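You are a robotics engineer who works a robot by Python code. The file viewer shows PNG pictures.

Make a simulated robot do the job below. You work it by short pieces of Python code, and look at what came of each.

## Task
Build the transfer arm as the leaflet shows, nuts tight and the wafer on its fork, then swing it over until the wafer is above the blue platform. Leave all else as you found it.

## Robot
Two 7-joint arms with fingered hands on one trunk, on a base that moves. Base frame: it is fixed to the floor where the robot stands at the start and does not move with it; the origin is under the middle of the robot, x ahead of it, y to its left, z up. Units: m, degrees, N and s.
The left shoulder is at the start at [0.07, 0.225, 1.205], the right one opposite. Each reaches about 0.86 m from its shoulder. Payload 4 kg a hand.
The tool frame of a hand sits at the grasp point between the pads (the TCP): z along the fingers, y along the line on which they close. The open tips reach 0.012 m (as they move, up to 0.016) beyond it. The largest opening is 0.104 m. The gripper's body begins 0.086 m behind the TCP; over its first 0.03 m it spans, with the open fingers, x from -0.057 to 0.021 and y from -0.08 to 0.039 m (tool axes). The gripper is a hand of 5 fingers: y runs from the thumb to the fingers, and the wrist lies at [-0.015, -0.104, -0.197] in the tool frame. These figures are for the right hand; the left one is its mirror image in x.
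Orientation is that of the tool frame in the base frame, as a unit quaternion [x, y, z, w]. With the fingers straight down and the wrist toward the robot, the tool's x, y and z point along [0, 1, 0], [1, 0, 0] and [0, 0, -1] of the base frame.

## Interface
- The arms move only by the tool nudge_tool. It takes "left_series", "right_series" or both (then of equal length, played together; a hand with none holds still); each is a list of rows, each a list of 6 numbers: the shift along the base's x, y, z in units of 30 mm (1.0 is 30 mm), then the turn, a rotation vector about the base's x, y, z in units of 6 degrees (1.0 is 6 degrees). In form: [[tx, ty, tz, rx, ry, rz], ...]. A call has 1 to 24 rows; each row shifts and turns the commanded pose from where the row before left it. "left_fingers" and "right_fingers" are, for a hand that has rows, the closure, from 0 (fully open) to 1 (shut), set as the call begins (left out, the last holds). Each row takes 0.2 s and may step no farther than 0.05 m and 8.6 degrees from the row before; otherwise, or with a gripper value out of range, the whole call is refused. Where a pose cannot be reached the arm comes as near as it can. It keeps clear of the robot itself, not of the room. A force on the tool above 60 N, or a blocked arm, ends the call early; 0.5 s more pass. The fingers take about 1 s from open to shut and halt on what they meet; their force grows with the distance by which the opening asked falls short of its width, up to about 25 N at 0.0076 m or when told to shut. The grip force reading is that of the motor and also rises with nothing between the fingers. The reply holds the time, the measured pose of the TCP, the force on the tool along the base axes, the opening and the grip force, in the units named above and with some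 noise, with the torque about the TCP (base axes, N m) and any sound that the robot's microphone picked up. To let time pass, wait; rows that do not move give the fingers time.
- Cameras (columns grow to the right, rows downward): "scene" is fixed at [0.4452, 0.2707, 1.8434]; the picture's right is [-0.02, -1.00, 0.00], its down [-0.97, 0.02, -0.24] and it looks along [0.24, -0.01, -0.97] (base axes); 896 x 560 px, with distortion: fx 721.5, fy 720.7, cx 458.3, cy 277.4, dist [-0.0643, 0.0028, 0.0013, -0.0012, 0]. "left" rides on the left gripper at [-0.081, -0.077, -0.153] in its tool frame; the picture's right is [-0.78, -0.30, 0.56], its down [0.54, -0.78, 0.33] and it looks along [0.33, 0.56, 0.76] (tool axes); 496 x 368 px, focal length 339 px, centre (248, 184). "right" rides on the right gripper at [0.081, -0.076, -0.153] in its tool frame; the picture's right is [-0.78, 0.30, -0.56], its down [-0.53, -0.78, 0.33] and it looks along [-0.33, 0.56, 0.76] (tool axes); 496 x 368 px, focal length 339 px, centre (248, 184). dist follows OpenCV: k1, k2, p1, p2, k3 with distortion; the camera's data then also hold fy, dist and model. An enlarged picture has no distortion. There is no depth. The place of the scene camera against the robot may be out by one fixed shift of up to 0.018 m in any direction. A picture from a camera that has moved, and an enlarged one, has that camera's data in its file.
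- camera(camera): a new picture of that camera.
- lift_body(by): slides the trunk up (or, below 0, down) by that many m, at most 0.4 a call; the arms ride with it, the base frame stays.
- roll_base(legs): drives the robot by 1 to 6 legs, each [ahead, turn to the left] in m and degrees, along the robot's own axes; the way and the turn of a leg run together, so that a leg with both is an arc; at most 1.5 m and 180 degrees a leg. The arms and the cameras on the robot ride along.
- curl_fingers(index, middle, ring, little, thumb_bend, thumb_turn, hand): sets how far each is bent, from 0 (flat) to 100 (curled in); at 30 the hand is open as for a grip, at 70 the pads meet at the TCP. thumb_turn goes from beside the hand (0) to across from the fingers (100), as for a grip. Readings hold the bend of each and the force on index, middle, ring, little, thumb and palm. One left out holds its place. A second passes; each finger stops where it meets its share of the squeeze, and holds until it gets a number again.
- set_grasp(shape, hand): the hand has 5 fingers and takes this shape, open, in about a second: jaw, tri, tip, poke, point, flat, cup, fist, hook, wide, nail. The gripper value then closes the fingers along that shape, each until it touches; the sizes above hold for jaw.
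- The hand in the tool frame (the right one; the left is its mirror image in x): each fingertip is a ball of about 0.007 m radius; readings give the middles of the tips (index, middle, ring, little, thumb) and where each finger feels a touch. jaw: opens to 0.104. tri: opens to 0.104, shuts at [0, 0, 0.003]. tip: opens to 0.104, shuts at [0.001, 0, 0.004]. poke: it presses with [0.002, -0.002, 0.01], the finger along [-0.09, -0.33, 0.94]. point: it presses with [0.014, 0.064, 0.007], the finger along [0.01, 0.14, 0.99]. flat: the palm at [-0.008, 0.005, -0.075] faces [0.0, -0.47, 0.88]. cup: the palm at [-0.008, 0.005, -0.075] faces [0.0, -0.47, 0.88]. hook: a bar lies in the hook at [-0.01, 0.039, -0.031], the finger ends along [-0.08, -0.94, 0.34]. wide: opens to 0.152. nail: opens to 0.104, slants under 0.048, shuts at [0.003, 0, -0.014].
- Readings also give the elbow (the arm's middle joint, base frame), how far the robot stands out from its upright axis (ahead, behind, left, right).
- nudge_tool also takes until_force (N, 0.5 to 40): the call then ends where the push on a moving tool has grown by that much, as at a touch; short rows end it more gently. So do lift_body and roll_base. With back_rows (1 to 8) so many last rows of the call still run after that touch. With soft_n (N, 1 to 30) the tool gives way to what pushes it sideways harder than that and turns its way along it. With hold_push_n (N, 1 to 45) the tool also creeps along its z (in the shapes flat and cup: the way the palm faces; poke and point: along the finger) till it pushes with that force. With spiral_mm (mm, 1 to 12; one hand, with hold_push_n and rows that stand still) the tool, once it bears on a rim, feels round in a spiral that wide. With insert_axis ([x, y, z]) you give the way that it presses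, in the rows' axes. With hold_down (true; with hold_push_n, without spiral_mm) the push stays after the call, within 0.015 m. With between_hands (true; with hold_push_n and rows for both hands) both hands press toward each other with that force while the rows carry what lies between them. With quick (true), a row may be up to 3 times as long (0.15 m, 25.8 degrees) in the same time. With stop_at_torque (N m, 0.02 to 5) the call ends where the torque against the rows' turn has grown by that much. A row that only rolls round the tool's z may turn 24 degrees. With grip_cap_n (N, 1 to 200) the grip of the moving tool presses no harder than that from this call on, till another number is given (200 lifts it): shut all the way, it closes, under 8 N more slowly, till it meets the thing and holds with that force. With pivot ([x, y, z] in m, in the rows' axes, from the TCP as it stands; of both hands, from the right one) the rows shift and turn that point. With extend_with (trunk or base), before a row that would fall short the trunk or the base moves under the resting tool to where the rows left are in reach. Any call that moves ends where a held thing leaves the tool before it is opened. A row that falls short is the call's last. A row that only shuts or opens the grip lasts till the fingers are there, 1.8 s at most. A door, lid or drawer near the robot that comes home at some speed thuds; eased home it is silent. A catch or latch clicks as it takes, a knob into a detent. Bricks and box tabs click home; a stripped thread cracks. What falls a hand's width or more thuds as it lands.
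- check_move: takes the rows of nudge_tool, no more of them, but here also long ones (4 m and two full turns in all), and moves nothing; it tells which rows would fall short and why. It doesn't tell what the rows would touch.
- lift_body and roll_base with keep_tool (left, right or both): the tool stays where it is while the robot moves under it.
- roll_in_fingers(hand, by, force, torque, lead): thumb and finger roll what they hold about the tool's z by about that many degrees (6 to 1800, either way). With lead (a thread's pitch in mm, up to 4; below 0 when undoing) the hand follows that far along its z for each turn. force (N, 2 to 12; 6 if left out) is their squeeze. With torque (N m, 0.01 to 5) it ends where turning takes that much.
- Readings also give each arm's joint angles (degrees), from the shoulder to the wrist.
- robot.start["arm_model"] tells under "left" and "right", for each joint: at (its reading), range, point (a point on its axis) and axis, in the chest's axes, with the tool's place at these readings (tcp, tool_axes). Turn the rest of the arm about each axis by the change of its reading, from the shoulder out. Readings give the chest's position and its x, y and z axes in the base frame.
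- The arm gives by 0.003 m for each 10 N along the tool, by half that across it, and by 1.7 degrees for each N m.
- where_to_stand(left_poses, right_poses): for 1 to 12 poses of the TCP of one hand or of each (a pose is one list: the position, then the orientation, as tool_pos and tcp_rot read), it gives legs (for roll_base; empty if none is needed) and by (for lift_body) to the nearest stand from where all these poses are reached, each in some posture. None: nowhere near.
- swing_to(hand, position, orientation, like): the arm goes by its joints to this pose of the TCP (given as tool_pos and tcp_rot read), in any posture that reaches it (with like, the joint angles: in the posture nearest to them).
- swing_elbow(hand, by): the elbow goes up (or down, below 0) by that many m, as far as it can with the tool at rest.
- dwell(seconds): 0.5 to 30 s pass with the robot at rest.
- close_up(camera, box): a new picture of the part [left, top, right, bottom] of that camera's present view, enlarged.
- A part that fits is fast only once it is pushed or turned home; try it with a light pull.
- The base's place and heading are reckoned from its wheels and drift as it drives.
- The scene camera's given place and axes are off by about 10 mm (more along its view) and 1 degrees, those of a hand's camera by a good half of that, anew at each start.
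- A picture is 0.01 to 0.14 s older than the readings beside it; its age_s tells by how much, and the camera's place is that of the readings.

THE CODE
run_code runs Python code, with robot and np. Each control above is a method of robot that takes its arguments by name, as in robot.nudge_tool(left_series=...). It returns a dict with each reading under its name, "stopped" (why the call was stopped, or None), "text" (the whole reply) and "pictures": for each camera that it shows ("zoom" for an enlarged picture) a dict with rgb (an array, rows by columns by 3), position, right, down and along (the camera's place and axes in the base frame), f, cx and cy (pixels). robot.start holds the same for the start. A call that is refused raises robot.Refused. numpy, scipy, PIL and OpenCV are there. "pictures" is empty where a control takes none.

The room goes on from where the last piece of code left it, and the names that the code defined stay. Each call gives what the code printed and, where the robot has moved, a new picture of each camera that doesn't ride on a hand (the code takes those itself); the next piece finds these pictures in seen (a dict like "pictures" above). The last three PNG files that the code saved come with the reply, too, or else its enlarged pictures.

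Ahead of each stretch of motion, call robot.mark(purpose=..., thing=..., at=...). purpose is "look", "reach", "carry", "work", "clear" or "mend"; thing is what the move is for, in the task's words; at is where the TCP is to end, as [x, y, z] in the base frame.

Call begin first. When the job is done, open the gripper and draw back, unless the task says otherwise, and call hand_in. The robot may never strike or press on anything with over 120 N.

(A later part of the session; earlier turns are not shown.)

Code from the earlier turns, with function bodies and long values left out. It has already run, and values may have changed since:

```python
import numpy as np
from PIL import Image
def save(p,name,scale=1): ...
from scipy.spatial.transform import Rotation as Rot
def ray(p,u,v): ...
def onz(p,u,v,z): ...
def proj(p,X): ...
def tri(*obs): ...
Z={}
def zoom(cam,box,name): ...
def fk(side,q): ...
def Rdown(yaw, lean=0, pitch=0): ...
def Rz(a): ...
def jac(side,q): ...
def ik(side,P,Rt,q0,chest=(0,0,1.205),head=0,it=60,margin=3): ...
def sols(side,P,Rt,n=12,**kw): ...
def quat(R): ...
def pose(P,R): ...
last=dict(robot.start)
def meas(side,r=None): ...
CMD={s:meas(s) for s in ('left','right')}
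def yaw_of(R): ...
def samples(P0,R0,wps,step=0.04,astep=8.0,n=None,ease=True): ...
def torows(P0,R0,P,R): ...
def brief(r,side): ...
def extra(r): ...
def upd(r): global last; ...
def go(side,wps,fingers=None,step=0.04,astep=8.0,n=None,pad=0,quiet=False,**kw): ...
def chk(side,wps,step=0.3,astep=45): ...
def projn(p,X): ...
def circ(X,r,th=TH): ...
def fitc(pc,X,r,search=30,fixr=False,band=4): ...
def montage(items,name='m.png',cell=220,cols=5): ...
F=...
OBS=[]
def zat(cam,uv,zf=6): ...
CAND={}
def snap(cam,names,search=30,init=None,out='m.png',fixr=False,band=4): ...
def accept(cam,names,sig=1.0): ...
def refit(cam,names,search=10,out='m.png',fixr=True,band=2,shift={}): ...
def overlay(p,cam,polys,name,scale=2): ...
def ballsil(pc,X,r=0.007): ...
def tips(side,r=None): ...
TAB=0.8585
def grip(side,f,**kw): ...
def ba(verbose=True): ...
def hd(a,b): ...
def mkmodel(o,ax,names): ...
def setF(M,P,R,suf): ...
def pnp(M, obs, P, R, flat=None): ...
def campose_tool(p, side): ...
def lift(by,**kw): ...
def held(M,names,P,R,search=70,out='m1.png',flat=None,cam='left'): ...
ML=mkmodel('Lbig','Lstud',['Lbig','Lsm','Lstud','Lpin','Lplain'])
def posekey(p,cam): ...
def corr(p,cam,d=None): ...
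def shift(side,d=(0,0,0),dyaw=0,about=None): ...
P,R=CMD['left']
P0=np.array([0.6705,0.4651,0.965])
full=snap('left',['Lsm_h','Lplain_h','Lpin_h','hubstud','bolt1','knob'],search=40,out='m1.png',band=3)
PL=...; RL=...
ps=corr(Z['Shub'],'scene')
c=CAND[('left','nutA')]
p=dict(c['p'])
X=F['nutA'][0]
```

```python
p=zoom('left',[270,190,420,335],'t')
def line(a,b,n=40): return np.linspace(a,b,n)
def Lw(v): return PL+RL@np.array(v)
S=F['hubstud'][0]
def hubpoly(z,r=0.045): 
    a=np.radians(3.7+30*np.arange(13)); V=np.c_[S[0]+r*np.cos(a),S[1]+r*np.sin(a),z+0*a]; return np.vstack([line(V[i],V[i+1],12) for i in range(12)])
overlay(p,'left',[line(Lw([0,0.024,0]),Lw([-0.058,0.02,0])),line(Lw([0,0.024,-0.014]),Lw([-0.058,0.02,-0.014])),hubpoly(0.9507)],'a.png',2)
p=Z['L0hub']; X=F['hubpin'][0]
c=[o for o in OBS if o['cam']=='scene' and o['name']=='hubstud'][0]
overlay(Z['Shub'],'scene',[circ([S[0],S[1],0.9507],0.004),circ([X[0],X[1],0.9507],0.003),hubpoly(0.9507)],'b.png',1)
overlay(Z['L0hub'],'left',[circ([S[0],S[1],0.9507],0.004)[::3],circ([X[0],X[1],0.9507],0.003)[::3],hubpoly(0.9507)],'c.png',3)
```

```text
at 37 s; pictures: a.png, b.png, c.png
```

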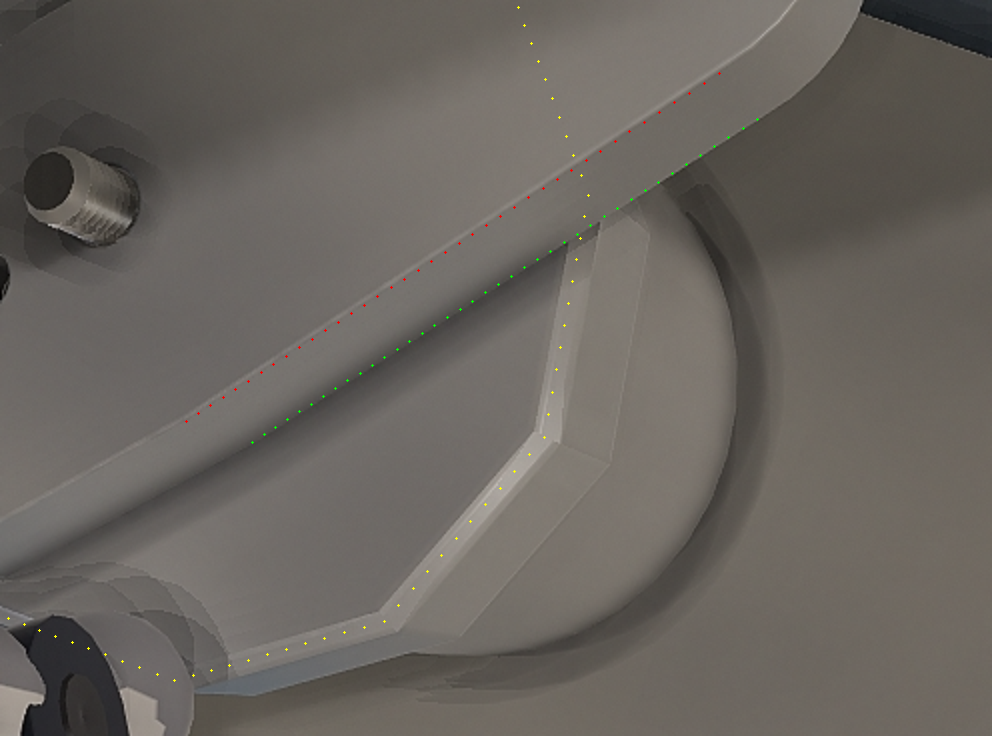

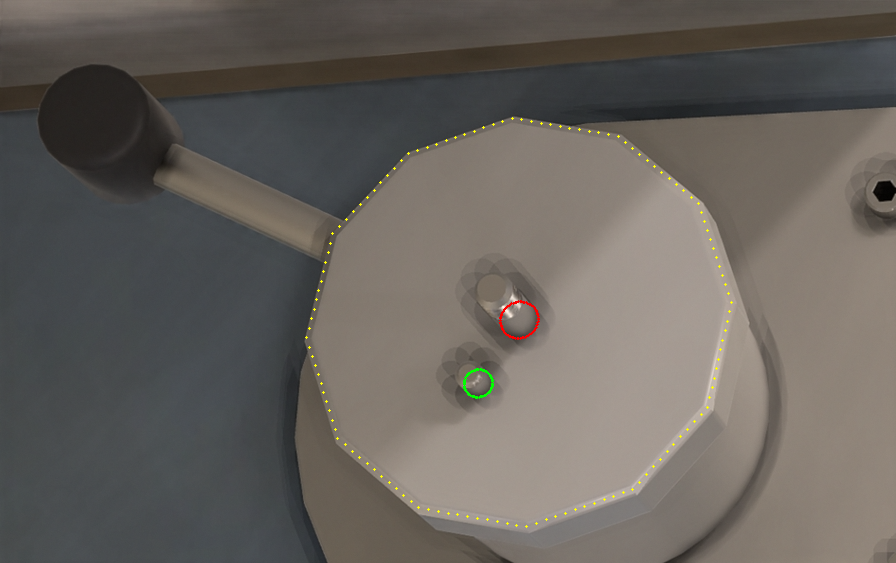

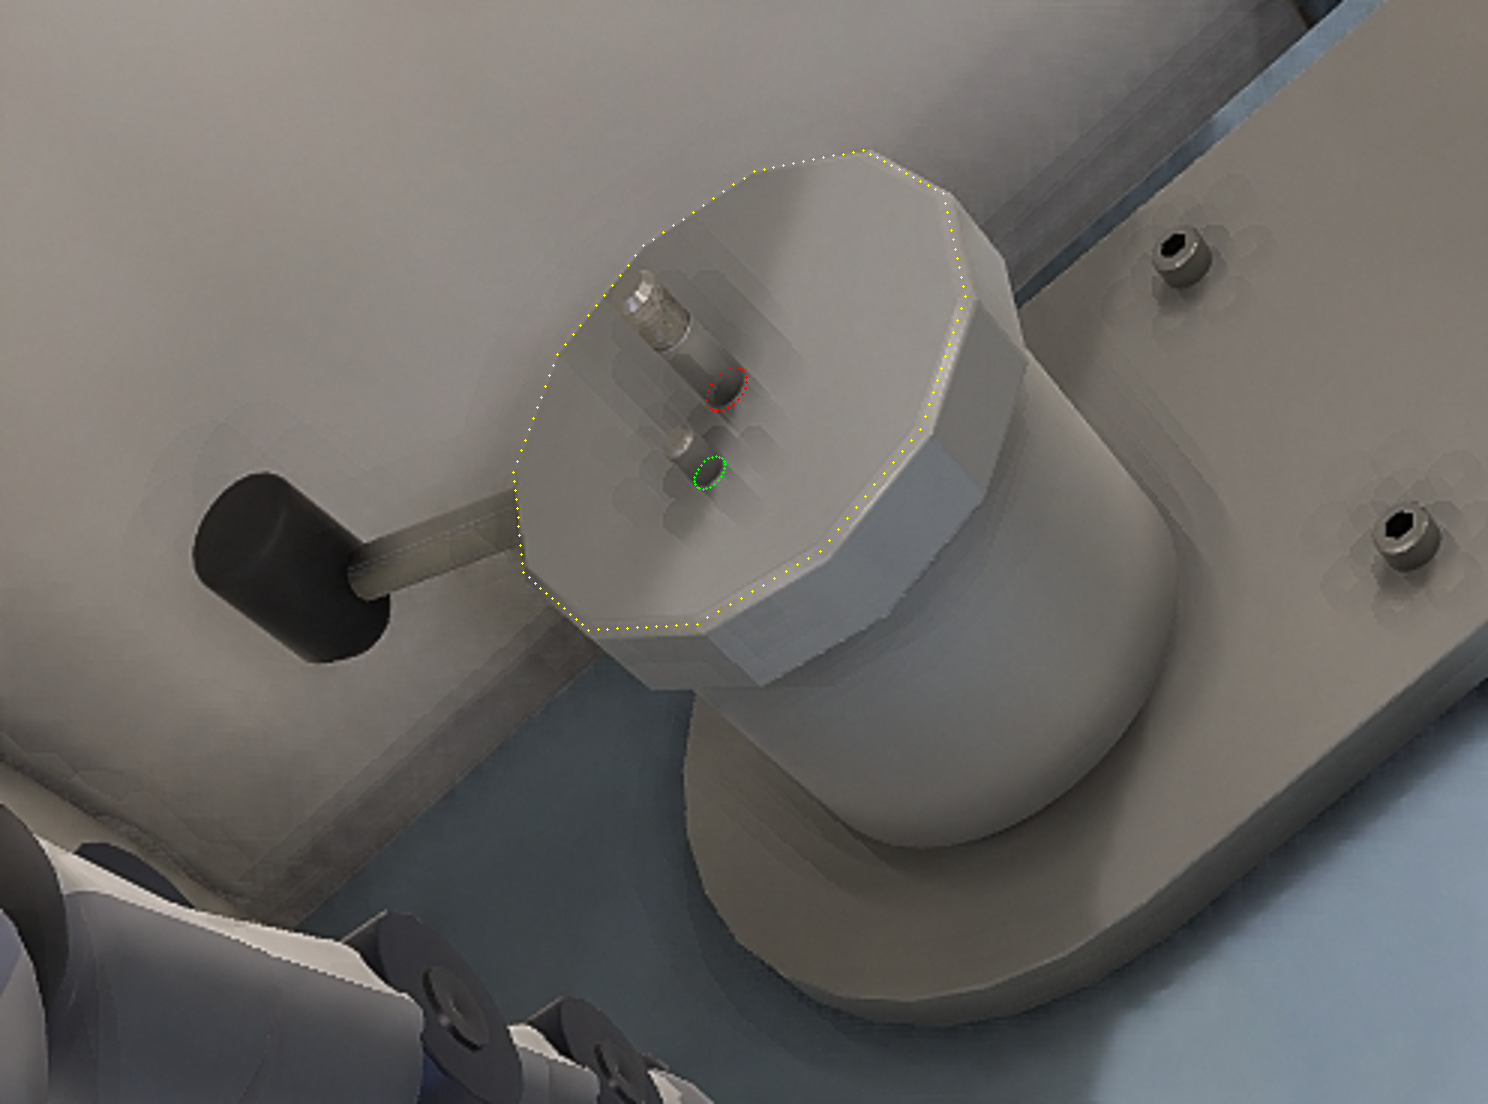

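```python
CMD['left']=(np.array([0.6520,0.4757,0.9647]),CMD['left'][1])
Rg=CMD['left'][1]; Pp=PL+RL@np.array([0.004,0,0])
robot.mark(purpose='work',thing='long link',at=[Pp[0],Pp[1],0.976])
r=go('left',[(CMD['left'][0]+[0,0,0.022],Rg)],step=0.012)
r=go('left',[([Pp[0],Pp[1],0.987],Rg)],fingers=0.82,step=0.008,pad=1)
r=go('left',[([Pp[0],Pp[1],0.966],Rg)],step=0.003,until_force=20)
print(r['left_fingertips'],tips('left'))
full=snap('left',['Lplain_h','Lpin_h','bolt1','knob'],search=50,out='m1.png',band=3); save(full,'b.png',2)
snap('scene',['Lplain_h','Lstud_h'],search=12,out='m2.png',band=2,fixr=True)
```

```text
t=37.5 stop=None left P=[0.653  0.4746 0.9855] yaw=56.8 tilt=0.3 F=[-0.3, 0.6, -0.6] M=[0.01, -0.02, 0.03] gap=0.0702 gf=0.0 ff=[0.0, 0.1, 0.1, 0.1, 0.0, 0.0]
   q=[64.4, 47.7, -73.9, 64.0, 39.0, -70.9, 81.6] elbow=[0.2844, 0.4551, 1.2461] chest=[-0.0001, -0.0002, 1.3422]
t=38.9 stop=None left P=[0.6682 0.4674 0.9867] yaw=56.8 tilt=0.3 F=[-0.7, -0.1, 0.0] M=[0.02, 0.0, -0.02] gap=0.0172 gf=0.1 ff=[0.0, 0.0, 0.1, 0.0, 0.0, 0.0]
   q=[65.3, 44.6, -73.7, 59.9, 38.8, -70.7, 80.4] elbow=[0.2983, 0.4406, 1.2428] chest=[-0.0002, -0.0002, 1.3422]
t=41.3 stop=stopped in row 9 (left hand): the force on the tool changed by as much as was asked; the commanded pose now lies on the row's line, as far along as the tool got left P=[0.6705 0.4678 0.9814] yaw=56.9 tilt=0.7 F=[-0.3, -0.9, 5.1] M=[-0.14, 0.06, 0.01] gap=0.0173 gf=0.0 ff=[0.0, 0.1, 0.0, 0.0, 5.1, 0.1]
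   q=[64.5, 44.0, -73.0, 58.5, 38.0, -69.2, 80.6] elbow=[0.2996, 0.4374, 1.2368] chest=[-0.0002, -0.0, 1.3422]
[[-0.0046, 0.0167, 0.0044], [0.0108, 0.0167, 0.0041], [0.0262, 0.0163, 0.0013], [0.0426, 0.019, -0.0116], [0.0021, -0.0183, 0.0029]] [[0.6835 0.4793 0.9771]
 [0.6706 0.4877 0.9772]
 [0.6575 0.4958 0.9799]
 [0.6451 0.507  0.9926]
 [0.6588 0.4536 0.9784]]
at 41 s; pictures: scene, m1.png, b.png, m2.png
```

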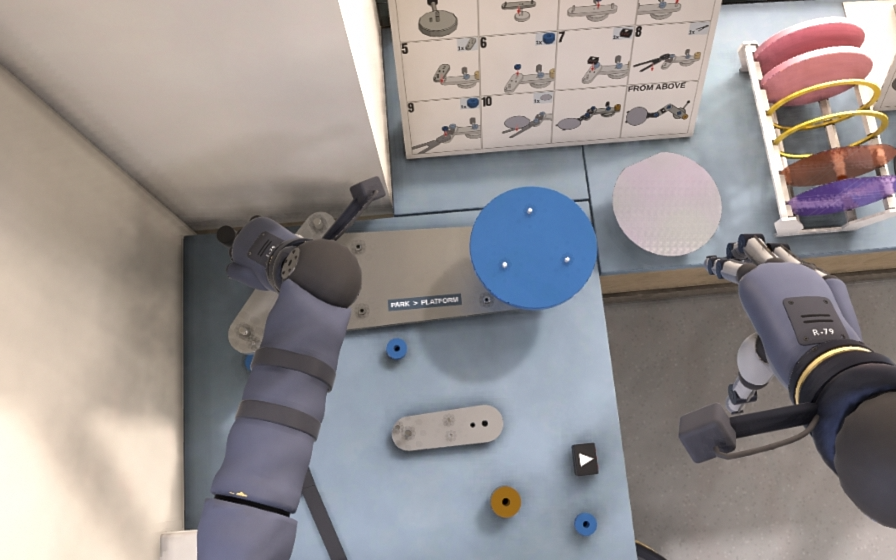

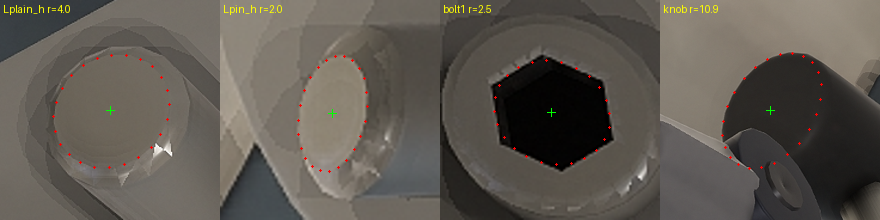

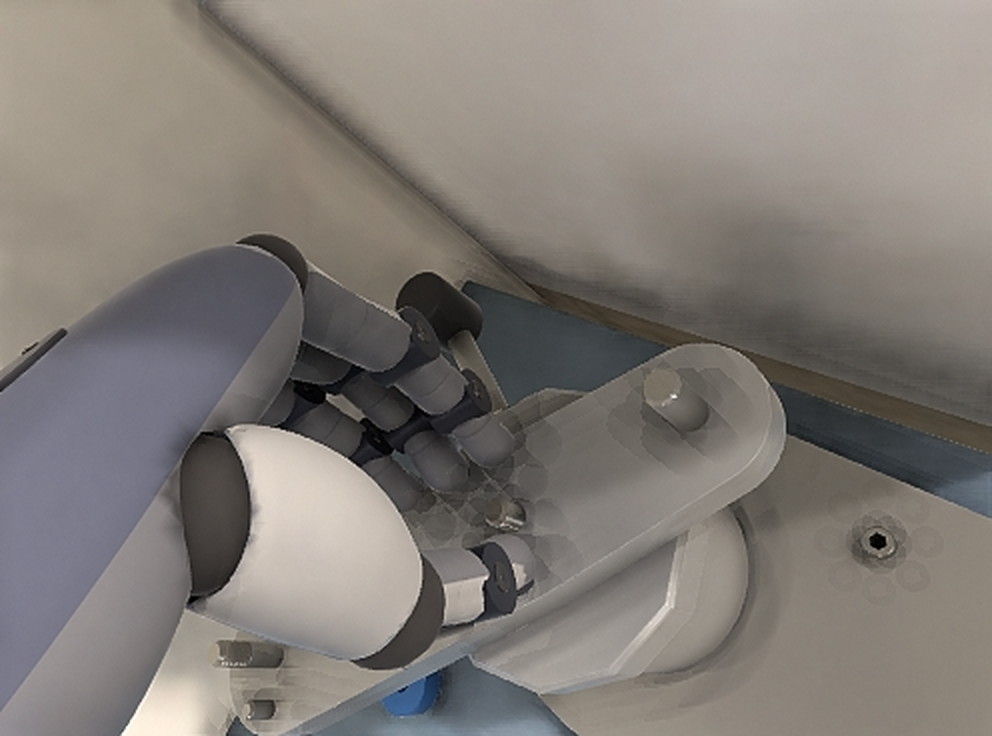

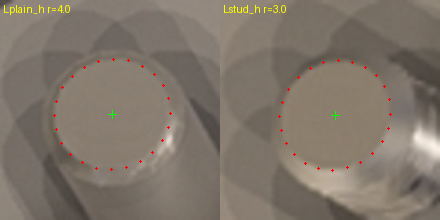

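```python
snap('left',['Lplain_h','Lpin_h','Lstud_h','hubstud','bolt1','nutA'],search=30,out='m1.png',band=3)
accept('left',['hubstud','bolt1'],1.5); ba(['hubstud'])
PL,RL=pnp(ML,[(n,'left',n+'_h') for n in ['Lstud','Lplain','Lpin']]+[('Lplain','scene','Lplain_h'),('Lstud','scene','Lstud_h')],P0,Rz(148.5))
zoom('left',[215,235,298,297],'t')
```

```text
rms px 0.48 cost 21.7 n 98 worst [('left', 'knob', 95, 2.2), ('scene', 'knob', 2, 1.3), ('left', 'Lsm', 64, 1.2), ('left', 'knob', 92, 1.0)]
scene [ 1.3 12.9 14.2] [ 0.03  0.14 -0.14] +- [2.1 2.1 2.3] [0.12 0.12 0.13]
left [ 4.6 -0.5  0.5] [ 0.18 -0.42 -0.7 ] +- [0.9 0.7 1.2] [0.1  0.1  0.11]
right [-7.4 -5.5  9. ] [0.   0.33 0.14] +- [1.7 1.7 1.6] [0.2  0.19 0.15]
hubstud   [0.67   0.4651 0.977 ] [0.5 0.5 1.4]
pnp P [0.6699 0.465  0.9665] ypr [147.58  -0.1   -0.1 ] res [-0.4 -0.2  0.2 -0.   0.4  0.3  0.1 -0.5 -0.6  0.7] sd [0.1  0.28 0.36] [0.42 0.24 0.1 ]
at 41 s; pictures: m1.png, t.png
```

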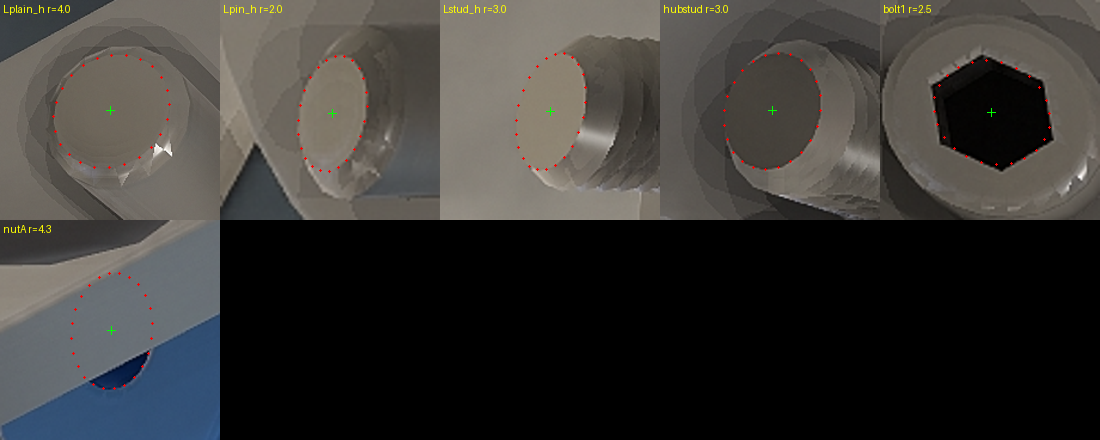

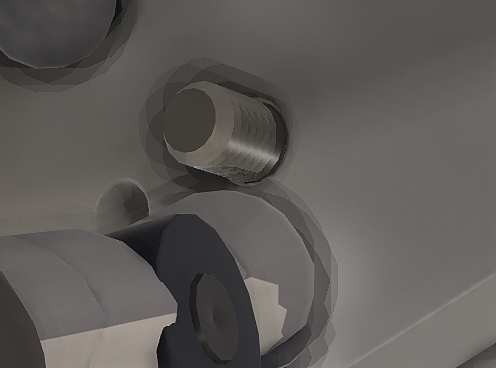

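```python
p=zoom('left',[275,262,358,345],'t'); save(p,'a.png',2)
im=Image.fromarray(Z['Shub']['rgb']).crop((580,340,780,540)).resize((800,800),Image.BICUBIC); im.save('b.png')
im=Image.fromarray(Z['L0hub']['rgb']).crop((195,80,275,170)).resize((800,900),Image.BICUBIC); im.save('c.png')
```

```text
at 41 s; pictures: a.png, b.png, c.png
```

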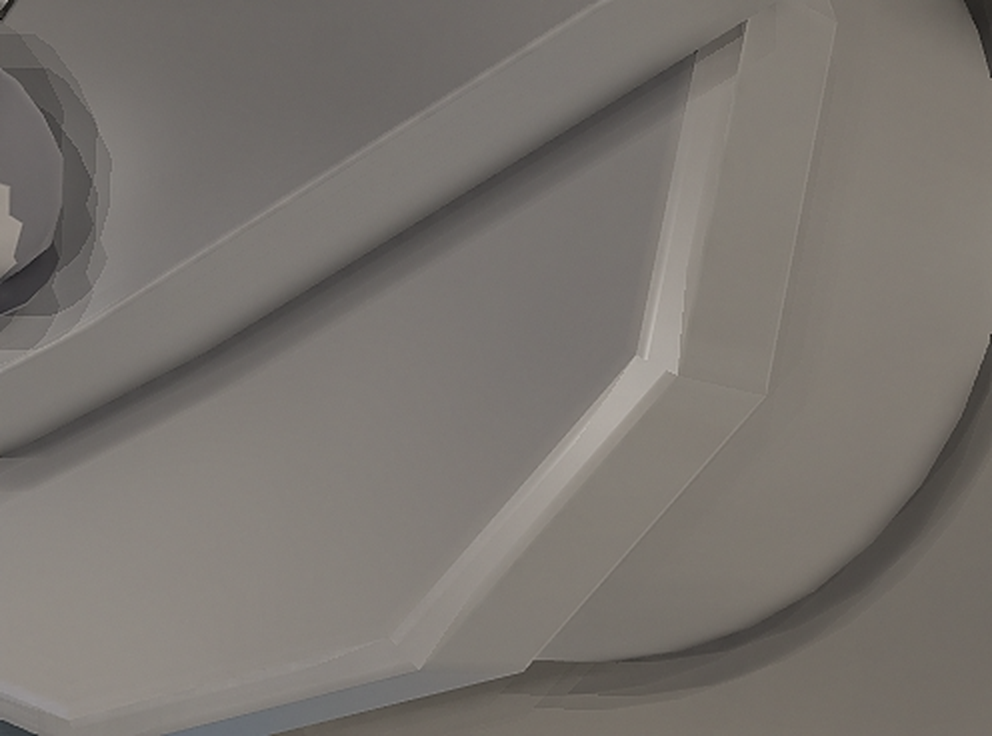

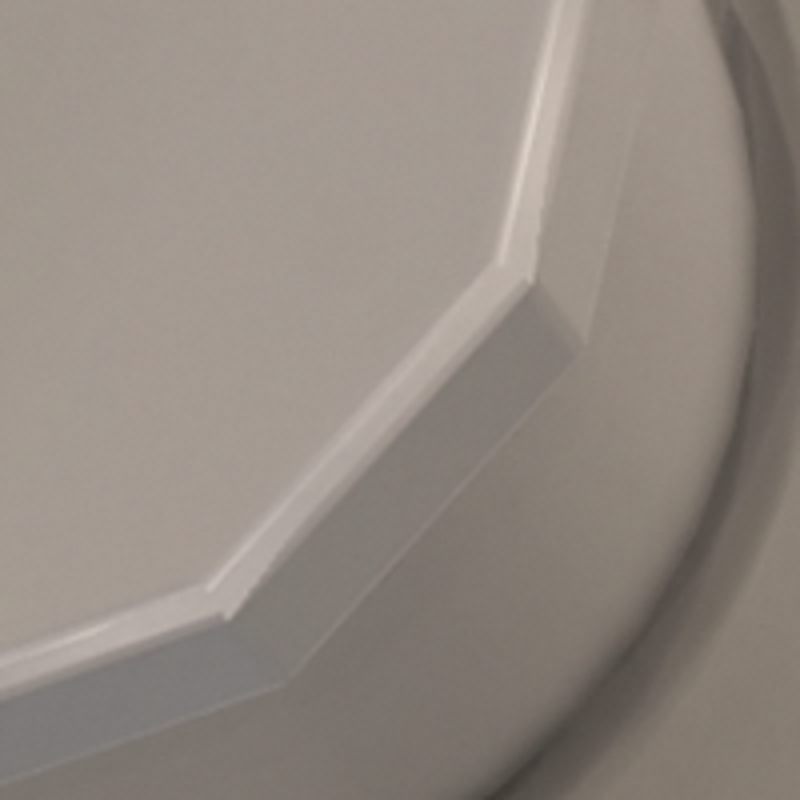

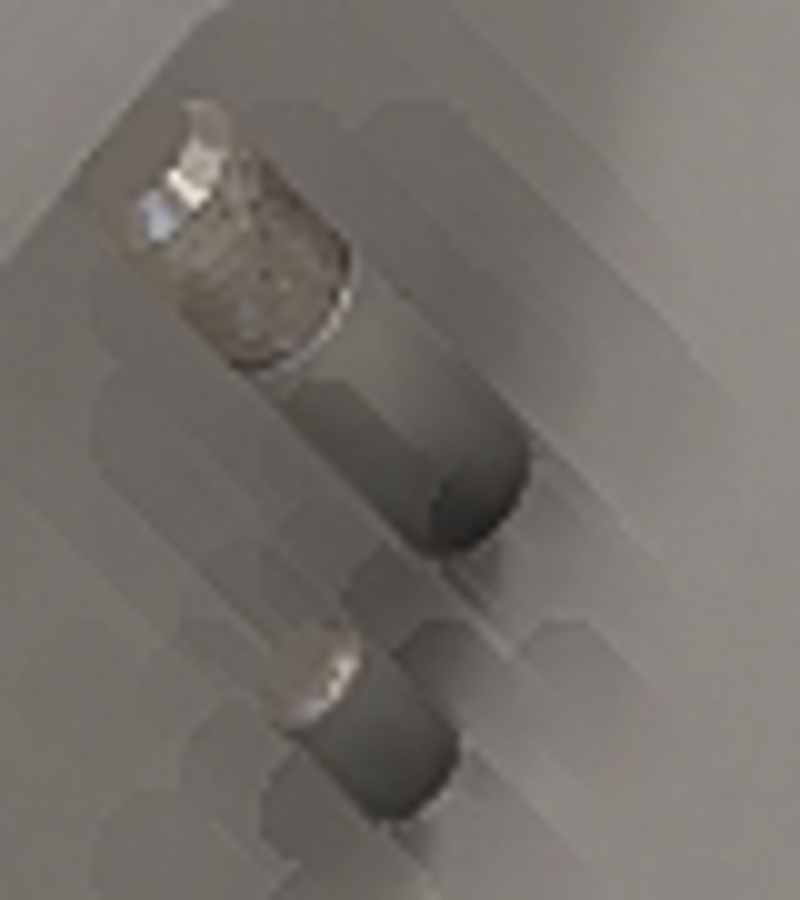

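```python
pc=corr(Z['t'],'left'); ps=corr(Z['Shub'],'scene')
for a,b in [((638,355),(499,262)),((390,638),(206,588)),((676,374),(532,282)),((420,667),(228,618))]:
    X,e=tri((pc,a[0]/2-.5,a[1]/2-.5),(ps,580+b[0]/4-.5,340+b[1]/4-.5)); print(X,e,np.linalg.norm((X-F['hubstud'][0])[:2]))
pl=corr(Z['L0hub'],'left'); S=F['hubstud'][0]; d=(pl['position']-S)[:2]; d/=np.linalg.norm(d)
for z in (0.949,0.951,0.953,0.965,0.967): print(z,(projn(pl,[S[0]+0.004*d[0],S[1]+0.004*d[1],z])[0]+0.5-[195,80])*10)
```

```text
[0.6646 0.4373 0.8979] [0.0026367995430036273, 0.0026367995430036355] 0.028361814717552402
[0.6408 0.4448 0.9101] [0.0037744140581043753, 0.0037744140581042218] 0.035562669130794325
[0.6646 0.4361 0.8927] [0.0023837406279527645, 0.0023837406279528348] 0.029515230997113527
[0.6398 0.4437 0.9066] [0.004316877682155867, 0.004316877682155496] 0.03707318607159944
0.949 [528.2491 555.0393]
0.951 [504.2316 530.3369]
0.953 [480.0439 505.4594]
0.965 [331.2406 352.4128]
0.967 [305.8094 326.2563]
at 41 s; pictures: none, as the robot has not moved
```

```python
for a,b in [((390,638),(499,262)),((70,708),(206,588)),((420,667),(532,282))]:
    X,e=tri((pc,a[0]/2-.5,a[1]/2-.5),(ps,580+b[0]/4-.5,340+b[1]/4-.5)); print(X,e,np.linalg.norm((X-F['hubstud'][0])[:2]))
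overlay(Z['t'],'left',[line(Lw([0,0.024,0]),Lw([-0.058,0.02,0])),line(Lw([0,0.024,-0.014]),Lw([-0.058,0.02,-0.014])),line(Lw([0,0.024,-0.015]),Lw([-0.058,0.02,-0.015])),line(Lw([0,0.024,0]),Lw([0.1,0.024,0])),line(Lw([0,0.024,-0.014]),Lw([0.1,0.024,-0.014]))],'a.png',2)
```

```text
[0.6505 0.4255 0.9508] [9.96225670415954e-05, 9.962256704149331e-05] 0.04414404870039172
[0.6336 0.441  0.9499] [0.0004220808900479278, 0.00042208089004807856] 0.04369747884104303
[0.6498 0.424  0.9487] [3.3014973981026696e-05, 3.301497398095226e-05] 0.045809930265110786
at 41 s; pictures: a.png
```

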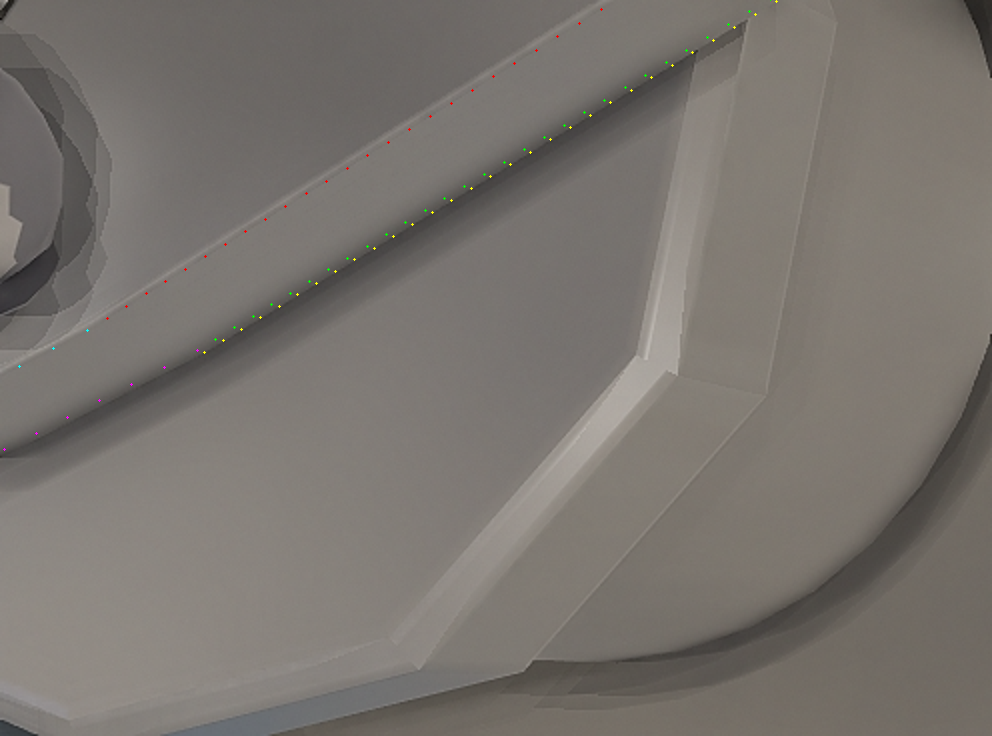

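```python
print('\n'.join(l for l in last['text'].split('\n') if not l.startswith('right')))
setF(ML,PL,RL,'_a')
print(F['Lstud_a'],F['Lpin_a'],F['Lplain_a'])
```

```text
time_s: 41.3
left_tool_pos: [0.6705, 0.4678, 0.9814]
left_tcp_rot: [0.285, 0.958, 0.0, 0.006]
left_contact_force: [-0.3, -0.9, 5.1]
left_moment: [-0.14, 0.06, 0.01]
left_finger_gap: 0.0173
left_grasp_force: 0.0
left_shape: jaw
left_bend: [63.0, 63.0, 63.0, 63.0, 64.0, 100.0]
left_finger forces: [0.0, 0.1, 0.0, 0.0, 5.1, 0.1]
left_fingertips: [[-0.0046, 0.0167, 0.0044], [0.0108, 0.0167, 0.0041], [0.0262, 0.0163, 0.0013], [0.0426, 0.019, -0.0116], [0.0021, -0.0183, 0.0029]]
left_touch: [-, -, -, -, [-0.0015, -0.0224, 0.0128]]
left_joint angles: [64.5, 44.0, -73.0, 58.5, 38.0, -69.2, 80.6]
left_elbow: [0.2996, 0.4374, 1.2368]
left joints allow a turn about the tool's z of: [90.0, -40.0]
trunk travel left (down, up): [-0.837, 0.103]
robot x, y, heading: [0.0005, -0.0029, 0.1]
stands out: [0.71, 0.27, 0.532, 0.326]
chest position: [-0.0002, -0.0, 1.3422]
chest axes: [[1.0, -0.0002, 0.0005], [0.0002, 1.0, 0.0003], [-0.0005, -0.0003, 1.0]]
stopped in row 9 (left hand): the force on the tool changed by as much as was asked; the commanded pose now lies on the row's line, as far along as the tool got
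[array([0.5855, 0.5187, 0.9909]), 0.003] [array([0.5728, 0.5088, 0.9758]), 0.002] [array([0.7191, 0.434 , 0.9887]), 0.004]
at 41 s; pictures: none, as the robot has not moved
```

```python
TAB=0.857
NB=F['nutB'][0].copy()
robot.mark(purpose='reach',thing='nut',at=[NB[0],NB[1],0.873])
r=go('left',[([0.664,0.461,1.01],Rdown(57)),([0.60,0.375,1.0],Rdown(68)),([NB[0],NB[1],0.945],Rdown(72))],step=0.035)
r=upd(robot.set_grasp(shape='tip',hand='left')); brief(r,'left'); print(r['left_fingertips'],r['left_bend'])
full=snap('left',['nutB','bolt2','bolt1'],search=30,out='m1.png',band=3); save(full,'b.png',2)
```

```text
t=43.2 stop=None left P=[0.5778 0.3469 0.9407] yaw=72.3 tilt=0.5 F=[-0.3, -0.8, 0.3] M=[-0.04, 0.03, 0.0] gap=0.0178 gf=0.1 ff=[0.1, 0.0, 0.0, 0.0, 0.0, 0.1]
   q=[56.2, 42.4, -74.3, 83.9, 32.1, -94.5, 114.4] elbow=[0.283, 0.4339, 1.2021] chest=[0.0007, 0.0011, 1.3403]
t=44.1 stop=None left P=[0.5782 0.3469 0.9411] yaw=72.4 tilt=0.5 F=[0.4, -0.2, -0.2] M=[0.02, 0.04, -0.03] gap=0.1029 gf=0.0 ff=[0.1, 0.1, 0.0, 0.1, 0.1, 0.0]
   q=[56.2, 42.4, -74.2, 83.8, 32.2, -94.7, 114.4] elbow=[0.2858, 0.4336, 1.2006] chest=[0.001, 0.001, 1.3403]
[[-0.0019, 0.0584, 0.0033], [0.0097, -0.0027, -0.0437], [0.0248, -0.0083, -0.051], [0.0359, -0.0086, -0.0575], [0.0004, -0.0578, 0.0021]] [31.0, 91.0, 92.0, 94.0, 31.0, 97.0]
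at 44 s; pictures: scene, m1.png, b.png
```

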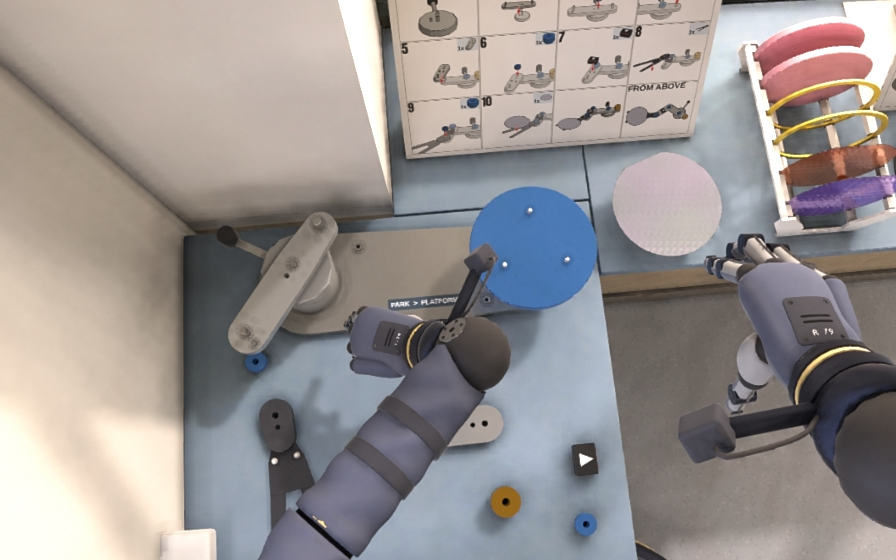

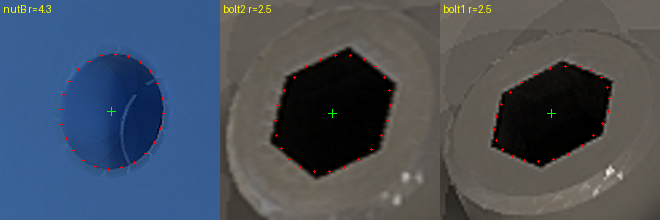

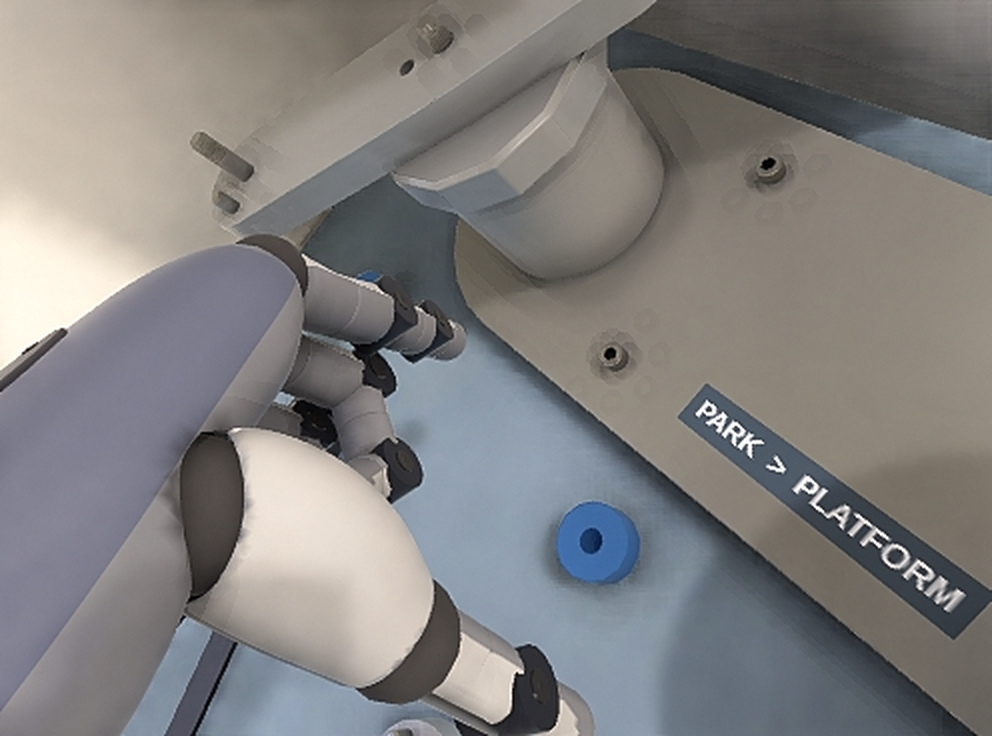

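```python
accept('left',['nutB','bolt1','bolt2'],1.5); ba(['nutB','hubstud'])
SY={'left':[],'right':[]}
def sync(side,P=None,R=None,reset=False):
    if P is None: P,R=meas(side)
    if reset: SY[side]=[]
    Pc,Rc=CMD[side]; SY[side].append(np.r_[P-Pc,Rot.from_matrix(R@Rc.T).as_rotvec()]); SY[side]=SY[side][-4:]
    m=np.mean(SY[side],0); SY[side]=[s-m for s in SY[side]]
    CMD[side]=(Pc+m[:3],Rot.from_rotvec(m[3:]).as_matrix()@Rc)
def go(side,wps,fingers=None,step=0.04,astep=8.0,n=None,pad=0,quiet=False,free=True,**kw):
    P0,R0=CMD[side]; P,R=samples(P0,R0,wps,step,astep,n)
    rows=torows(P0,R0,P,R)+[[0.]*6]*pad
    for i in range(0,len(rows),24):
        a={side+'_series':rows[i:i+24]}
        if fingers is not None and i==0: a[side+'_fingers']=fingers
        r=upd(robot.nudge_tool(**a,**kw))
        if r['stopped']: break
    Pm,Rm=meas(side)
    if r['stopped'] or 'hold_push_n' in kw or 'soft_n' in kw or np.linalg.norm(Pm-P[-1])>0.006: CMD[side]=(Pm,Rm); SY[side]=[]
    else:
        CMD[side]=(P[-1],R[-1])
        if free: sync(side)
    if not quiet:
        brief(r,side); extra(r)
        if side+'_touch' in r: print('   touch',r[side+'_touch'])
    return r
sync('left',reset=True); sync('left',np.array([0.5778,0.3469,0.9407]),meas('left')[1])
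NB=F['nutB'][0].copy(); Rg=Rdown(72); G=NB+Rg@np.array([0.0007,0,0])
r=go('left',[([G[0],G[1],0.887],Rg)],fingers=0.6,step=0.015,pad=1)
r=go('left',[([G[0],G[1],0.8728],Rg)],step=0.005,until_force=3)
print(r['left_fingertips'],tips('left')[[0,4]])
full=snap('left',['nutB','bolt2','bolt1'],search=30,out='m1.png',band=3); save(full,'b.png',2)
```

```text
rms px 0.48 cost 21.9 n 101 worst [('left', 'knob', 95, 2.2), ('scene', 'knob', 2, 1.3), ('left', 'Lsm', 64, 1.2), ('left', 'knob', 92, 1.0)]
scene [ 1.2 12.9 14.3] [ 0.02  0.14 -0.13] +- [2.1 2.1 2.3] [0.12 0.12 0.13]
left [ 4.6 -0.5  0.5] [ 0.18 -0.42 -0.7 ] +- [0.9 0.7 1.2] [0.1  0.09 0.11]
right [-7.5 -5.5  9. ] [-0.    0.34  0.14] +- [1.7 1.6 1.6] [0.2  0.18 0.15]
hubstud   [0.67   0.4651 0.977 ] [0.5 0.5 1.4]
nutB      [0.5777 0.3457 0.8731] [0.4 0.4 1.4]
t=45.8 stop=None left P=[0.5766 0.3459 0.8882] yaw=71.9 tilt=0.2 F=[-0.1, -0.8, -0.2] M=[0.01, -0.02, 0.0] gap=0.0395 gf=0.1 ff=[0.1, 0.1, 0.0, 0.0, 0.0, 0.0]
   q=[52.9, 38.9, -76.6, 76.2, 30.0, -88.1, 115.4] elbow=[0.2869, 0.4159, 1.1834] chest=[0.0004, -0.0011, 1.3404]
t=47.1 stop=None left P=[0.5775 0.3455 0.873 ] yaw=71.9 tilt=0.1 F=[-0.8, 0.5, 0.0] M=[0.02, -0.02, 0.01] gap=0.04 gf=0.0 ff=[0.0, 0.0, 0.0, 0.0, 0.1, 0.0]
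   q=[51.8, 37.7, -76.7, 73.9, 29.1, -86.2, 115.7] elbow=[0.2848, 0.41, 1.1741] chest=[0.0004, -0.0011, 1.3404]
[[-0.0002, 0.0283, 0.0042], [0.0093, -0.0042, -0.0461], [0.0253, -0.0069, -0.055], [0.0358, -0.008, -0.0602], [-0.001, -0.0283, 0.0031]] [[0.5865 0.3723 0.8688]
 [0.5697 0.3183 0.8699]]
at 47 s; pictures: scene, m1.png, b.png
```

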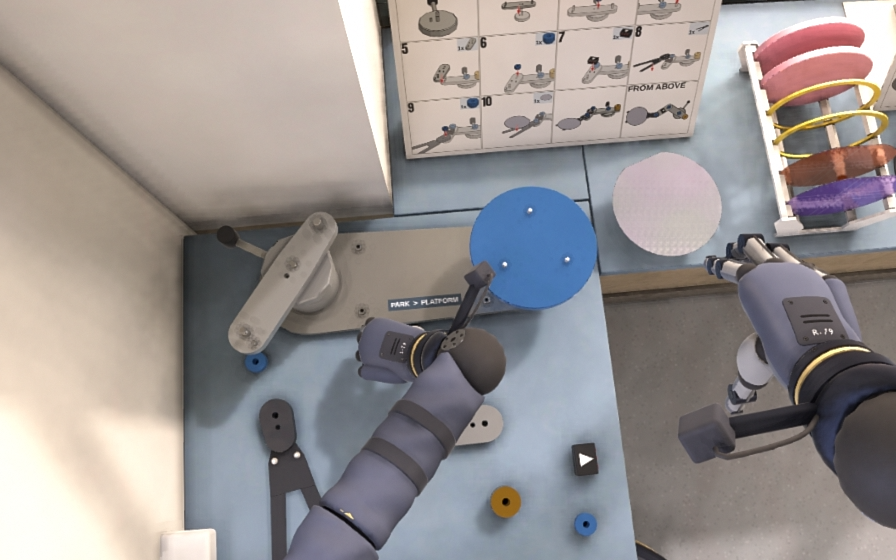

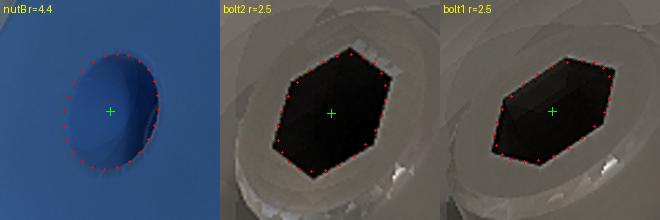

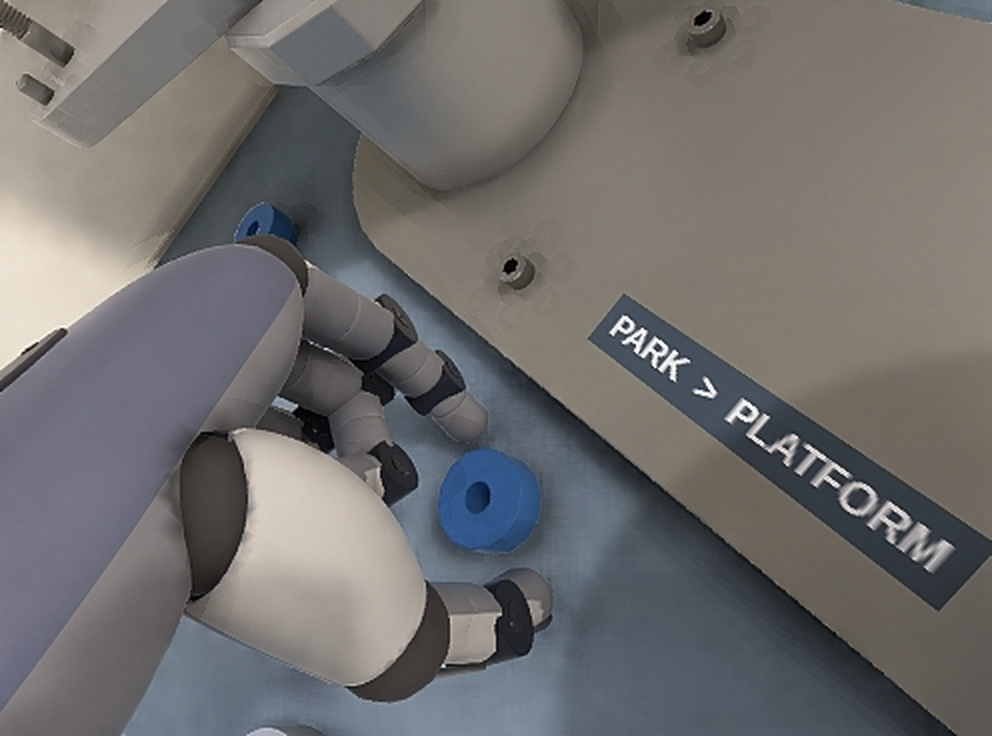

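```python
accept('left',['nutB','bolt1','bolt2'],1.5); ba(['nutB','hubstud'])
r=grip('left',1.0,grip_cap_n=10); print(r.get('left_touch'))
S=F['hubstud'][0].copy()
robot.mark(purpose='carry',thing='nut',at=[S[0],S[1],0.99])
Rg=Rdown(55)
r=go('left',[([0.579,0.348,0.92],Rdown(71)),([0.60,0.385,0.995],Rdown(65)),([S[0]-0.017,S[1]-0.026,1.004],Rg)],step=0.035,pad=1)
P,R=meas('left'); F['nut_h']=[P+R@np.array([-0.0007,0,-0.0003]),0.0044]; F['nutO_h']=[F['nut_h'][0].copy(),0.0135]
full=snap('left',['nut_h','nutO_h','hubstud','Lplain_a','bolt1','knob'],search=25,out='m1.png',band=3); save(full,'b.png',2)
```

```text
rms px 0.48 cost 22.1 n 104 worst [('left', 'knob', 95, 2.2), ('scene', 'knob', 2, 1.3), ('left', 'Lsm', 64, 1.2), ('left', 'knob', 92, 1.1)]
scene [ 1.3 12.9 14.5] [ 0.02  0.13 -0.12] +- [2.1 2.1 2.2] [0.12 0.12 0.12]
left [ 4.7 -0.4  0.5] [ 0.19 -0.43 -0.69] +- [0.9 0.7 1.2] [0.1  0.09 0.1 ]
right [-7.6 -5.5  9. ] [-0.    0.32  0.15] +- [1.7 1.6 1.6] [0.2  0.18 0.15]
hubstud   [0.6699 0.4651 0.977 ] [0.4 0.5 1.4]
nutB      [0.5776 0.3457 0.8731] [0.4 0.4 1.4]
t=48.6 stop=None left P=[0.5775 0.3456 0.8731] yaw=71.9 tilt=0.1 F=[0.3, -0.6, 0.3] M=[-0.03, 0.0, -0.03] gap=0.0238 gf=9.9 ff=[8.5, 0.0, 0.1, 0.0, 8.4, 0.0]
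   q=[51.8, 37.7, -76.7, 73.9, 29.2, -86.2, 115.7] elbow=[0.2854, 0.4123, 1.1729] chest=[0.0005, -0.0012, 1.3404]
   tips [[-0.0001, 0.019, 0.004], [0.0083, -0.0034, -0.0525], [0.0247, -0.0071, -0.0613], [0.0361, -0.007, -0.066], [-0.0001, -0.0185, 0.0025]]
[[0.0001, 0.0142, 0.0041], None, None, None, [0.0008, -0.0139, 0.0027]]
t=50.7 stop=None left P=[0.6535 0.4389 1.0035] yaw=55.1 tilt=0.2 F=[-0.3, 0.5, 0.0] M=[-0.03, 0.01, 0.01] gap=0.0236 gf=10.0 ff=[8.6, 0.0, 0.0, 0.0, 8.3, 0.1]
   q=[64.7, 47.2, -72.5, 69.7, 37.8, -75.6, 83.0] elbow=[0.2894, 0.4513, 1.2459] chest=[0.0005, -0.0004, 1.3434]
   touch [[0.0002, 0.0149, 0.0044], None, None, None, [0.0013, -0.0147, 0.0035]]
at 51 s; pictures: scene, m1.png, b.png
```

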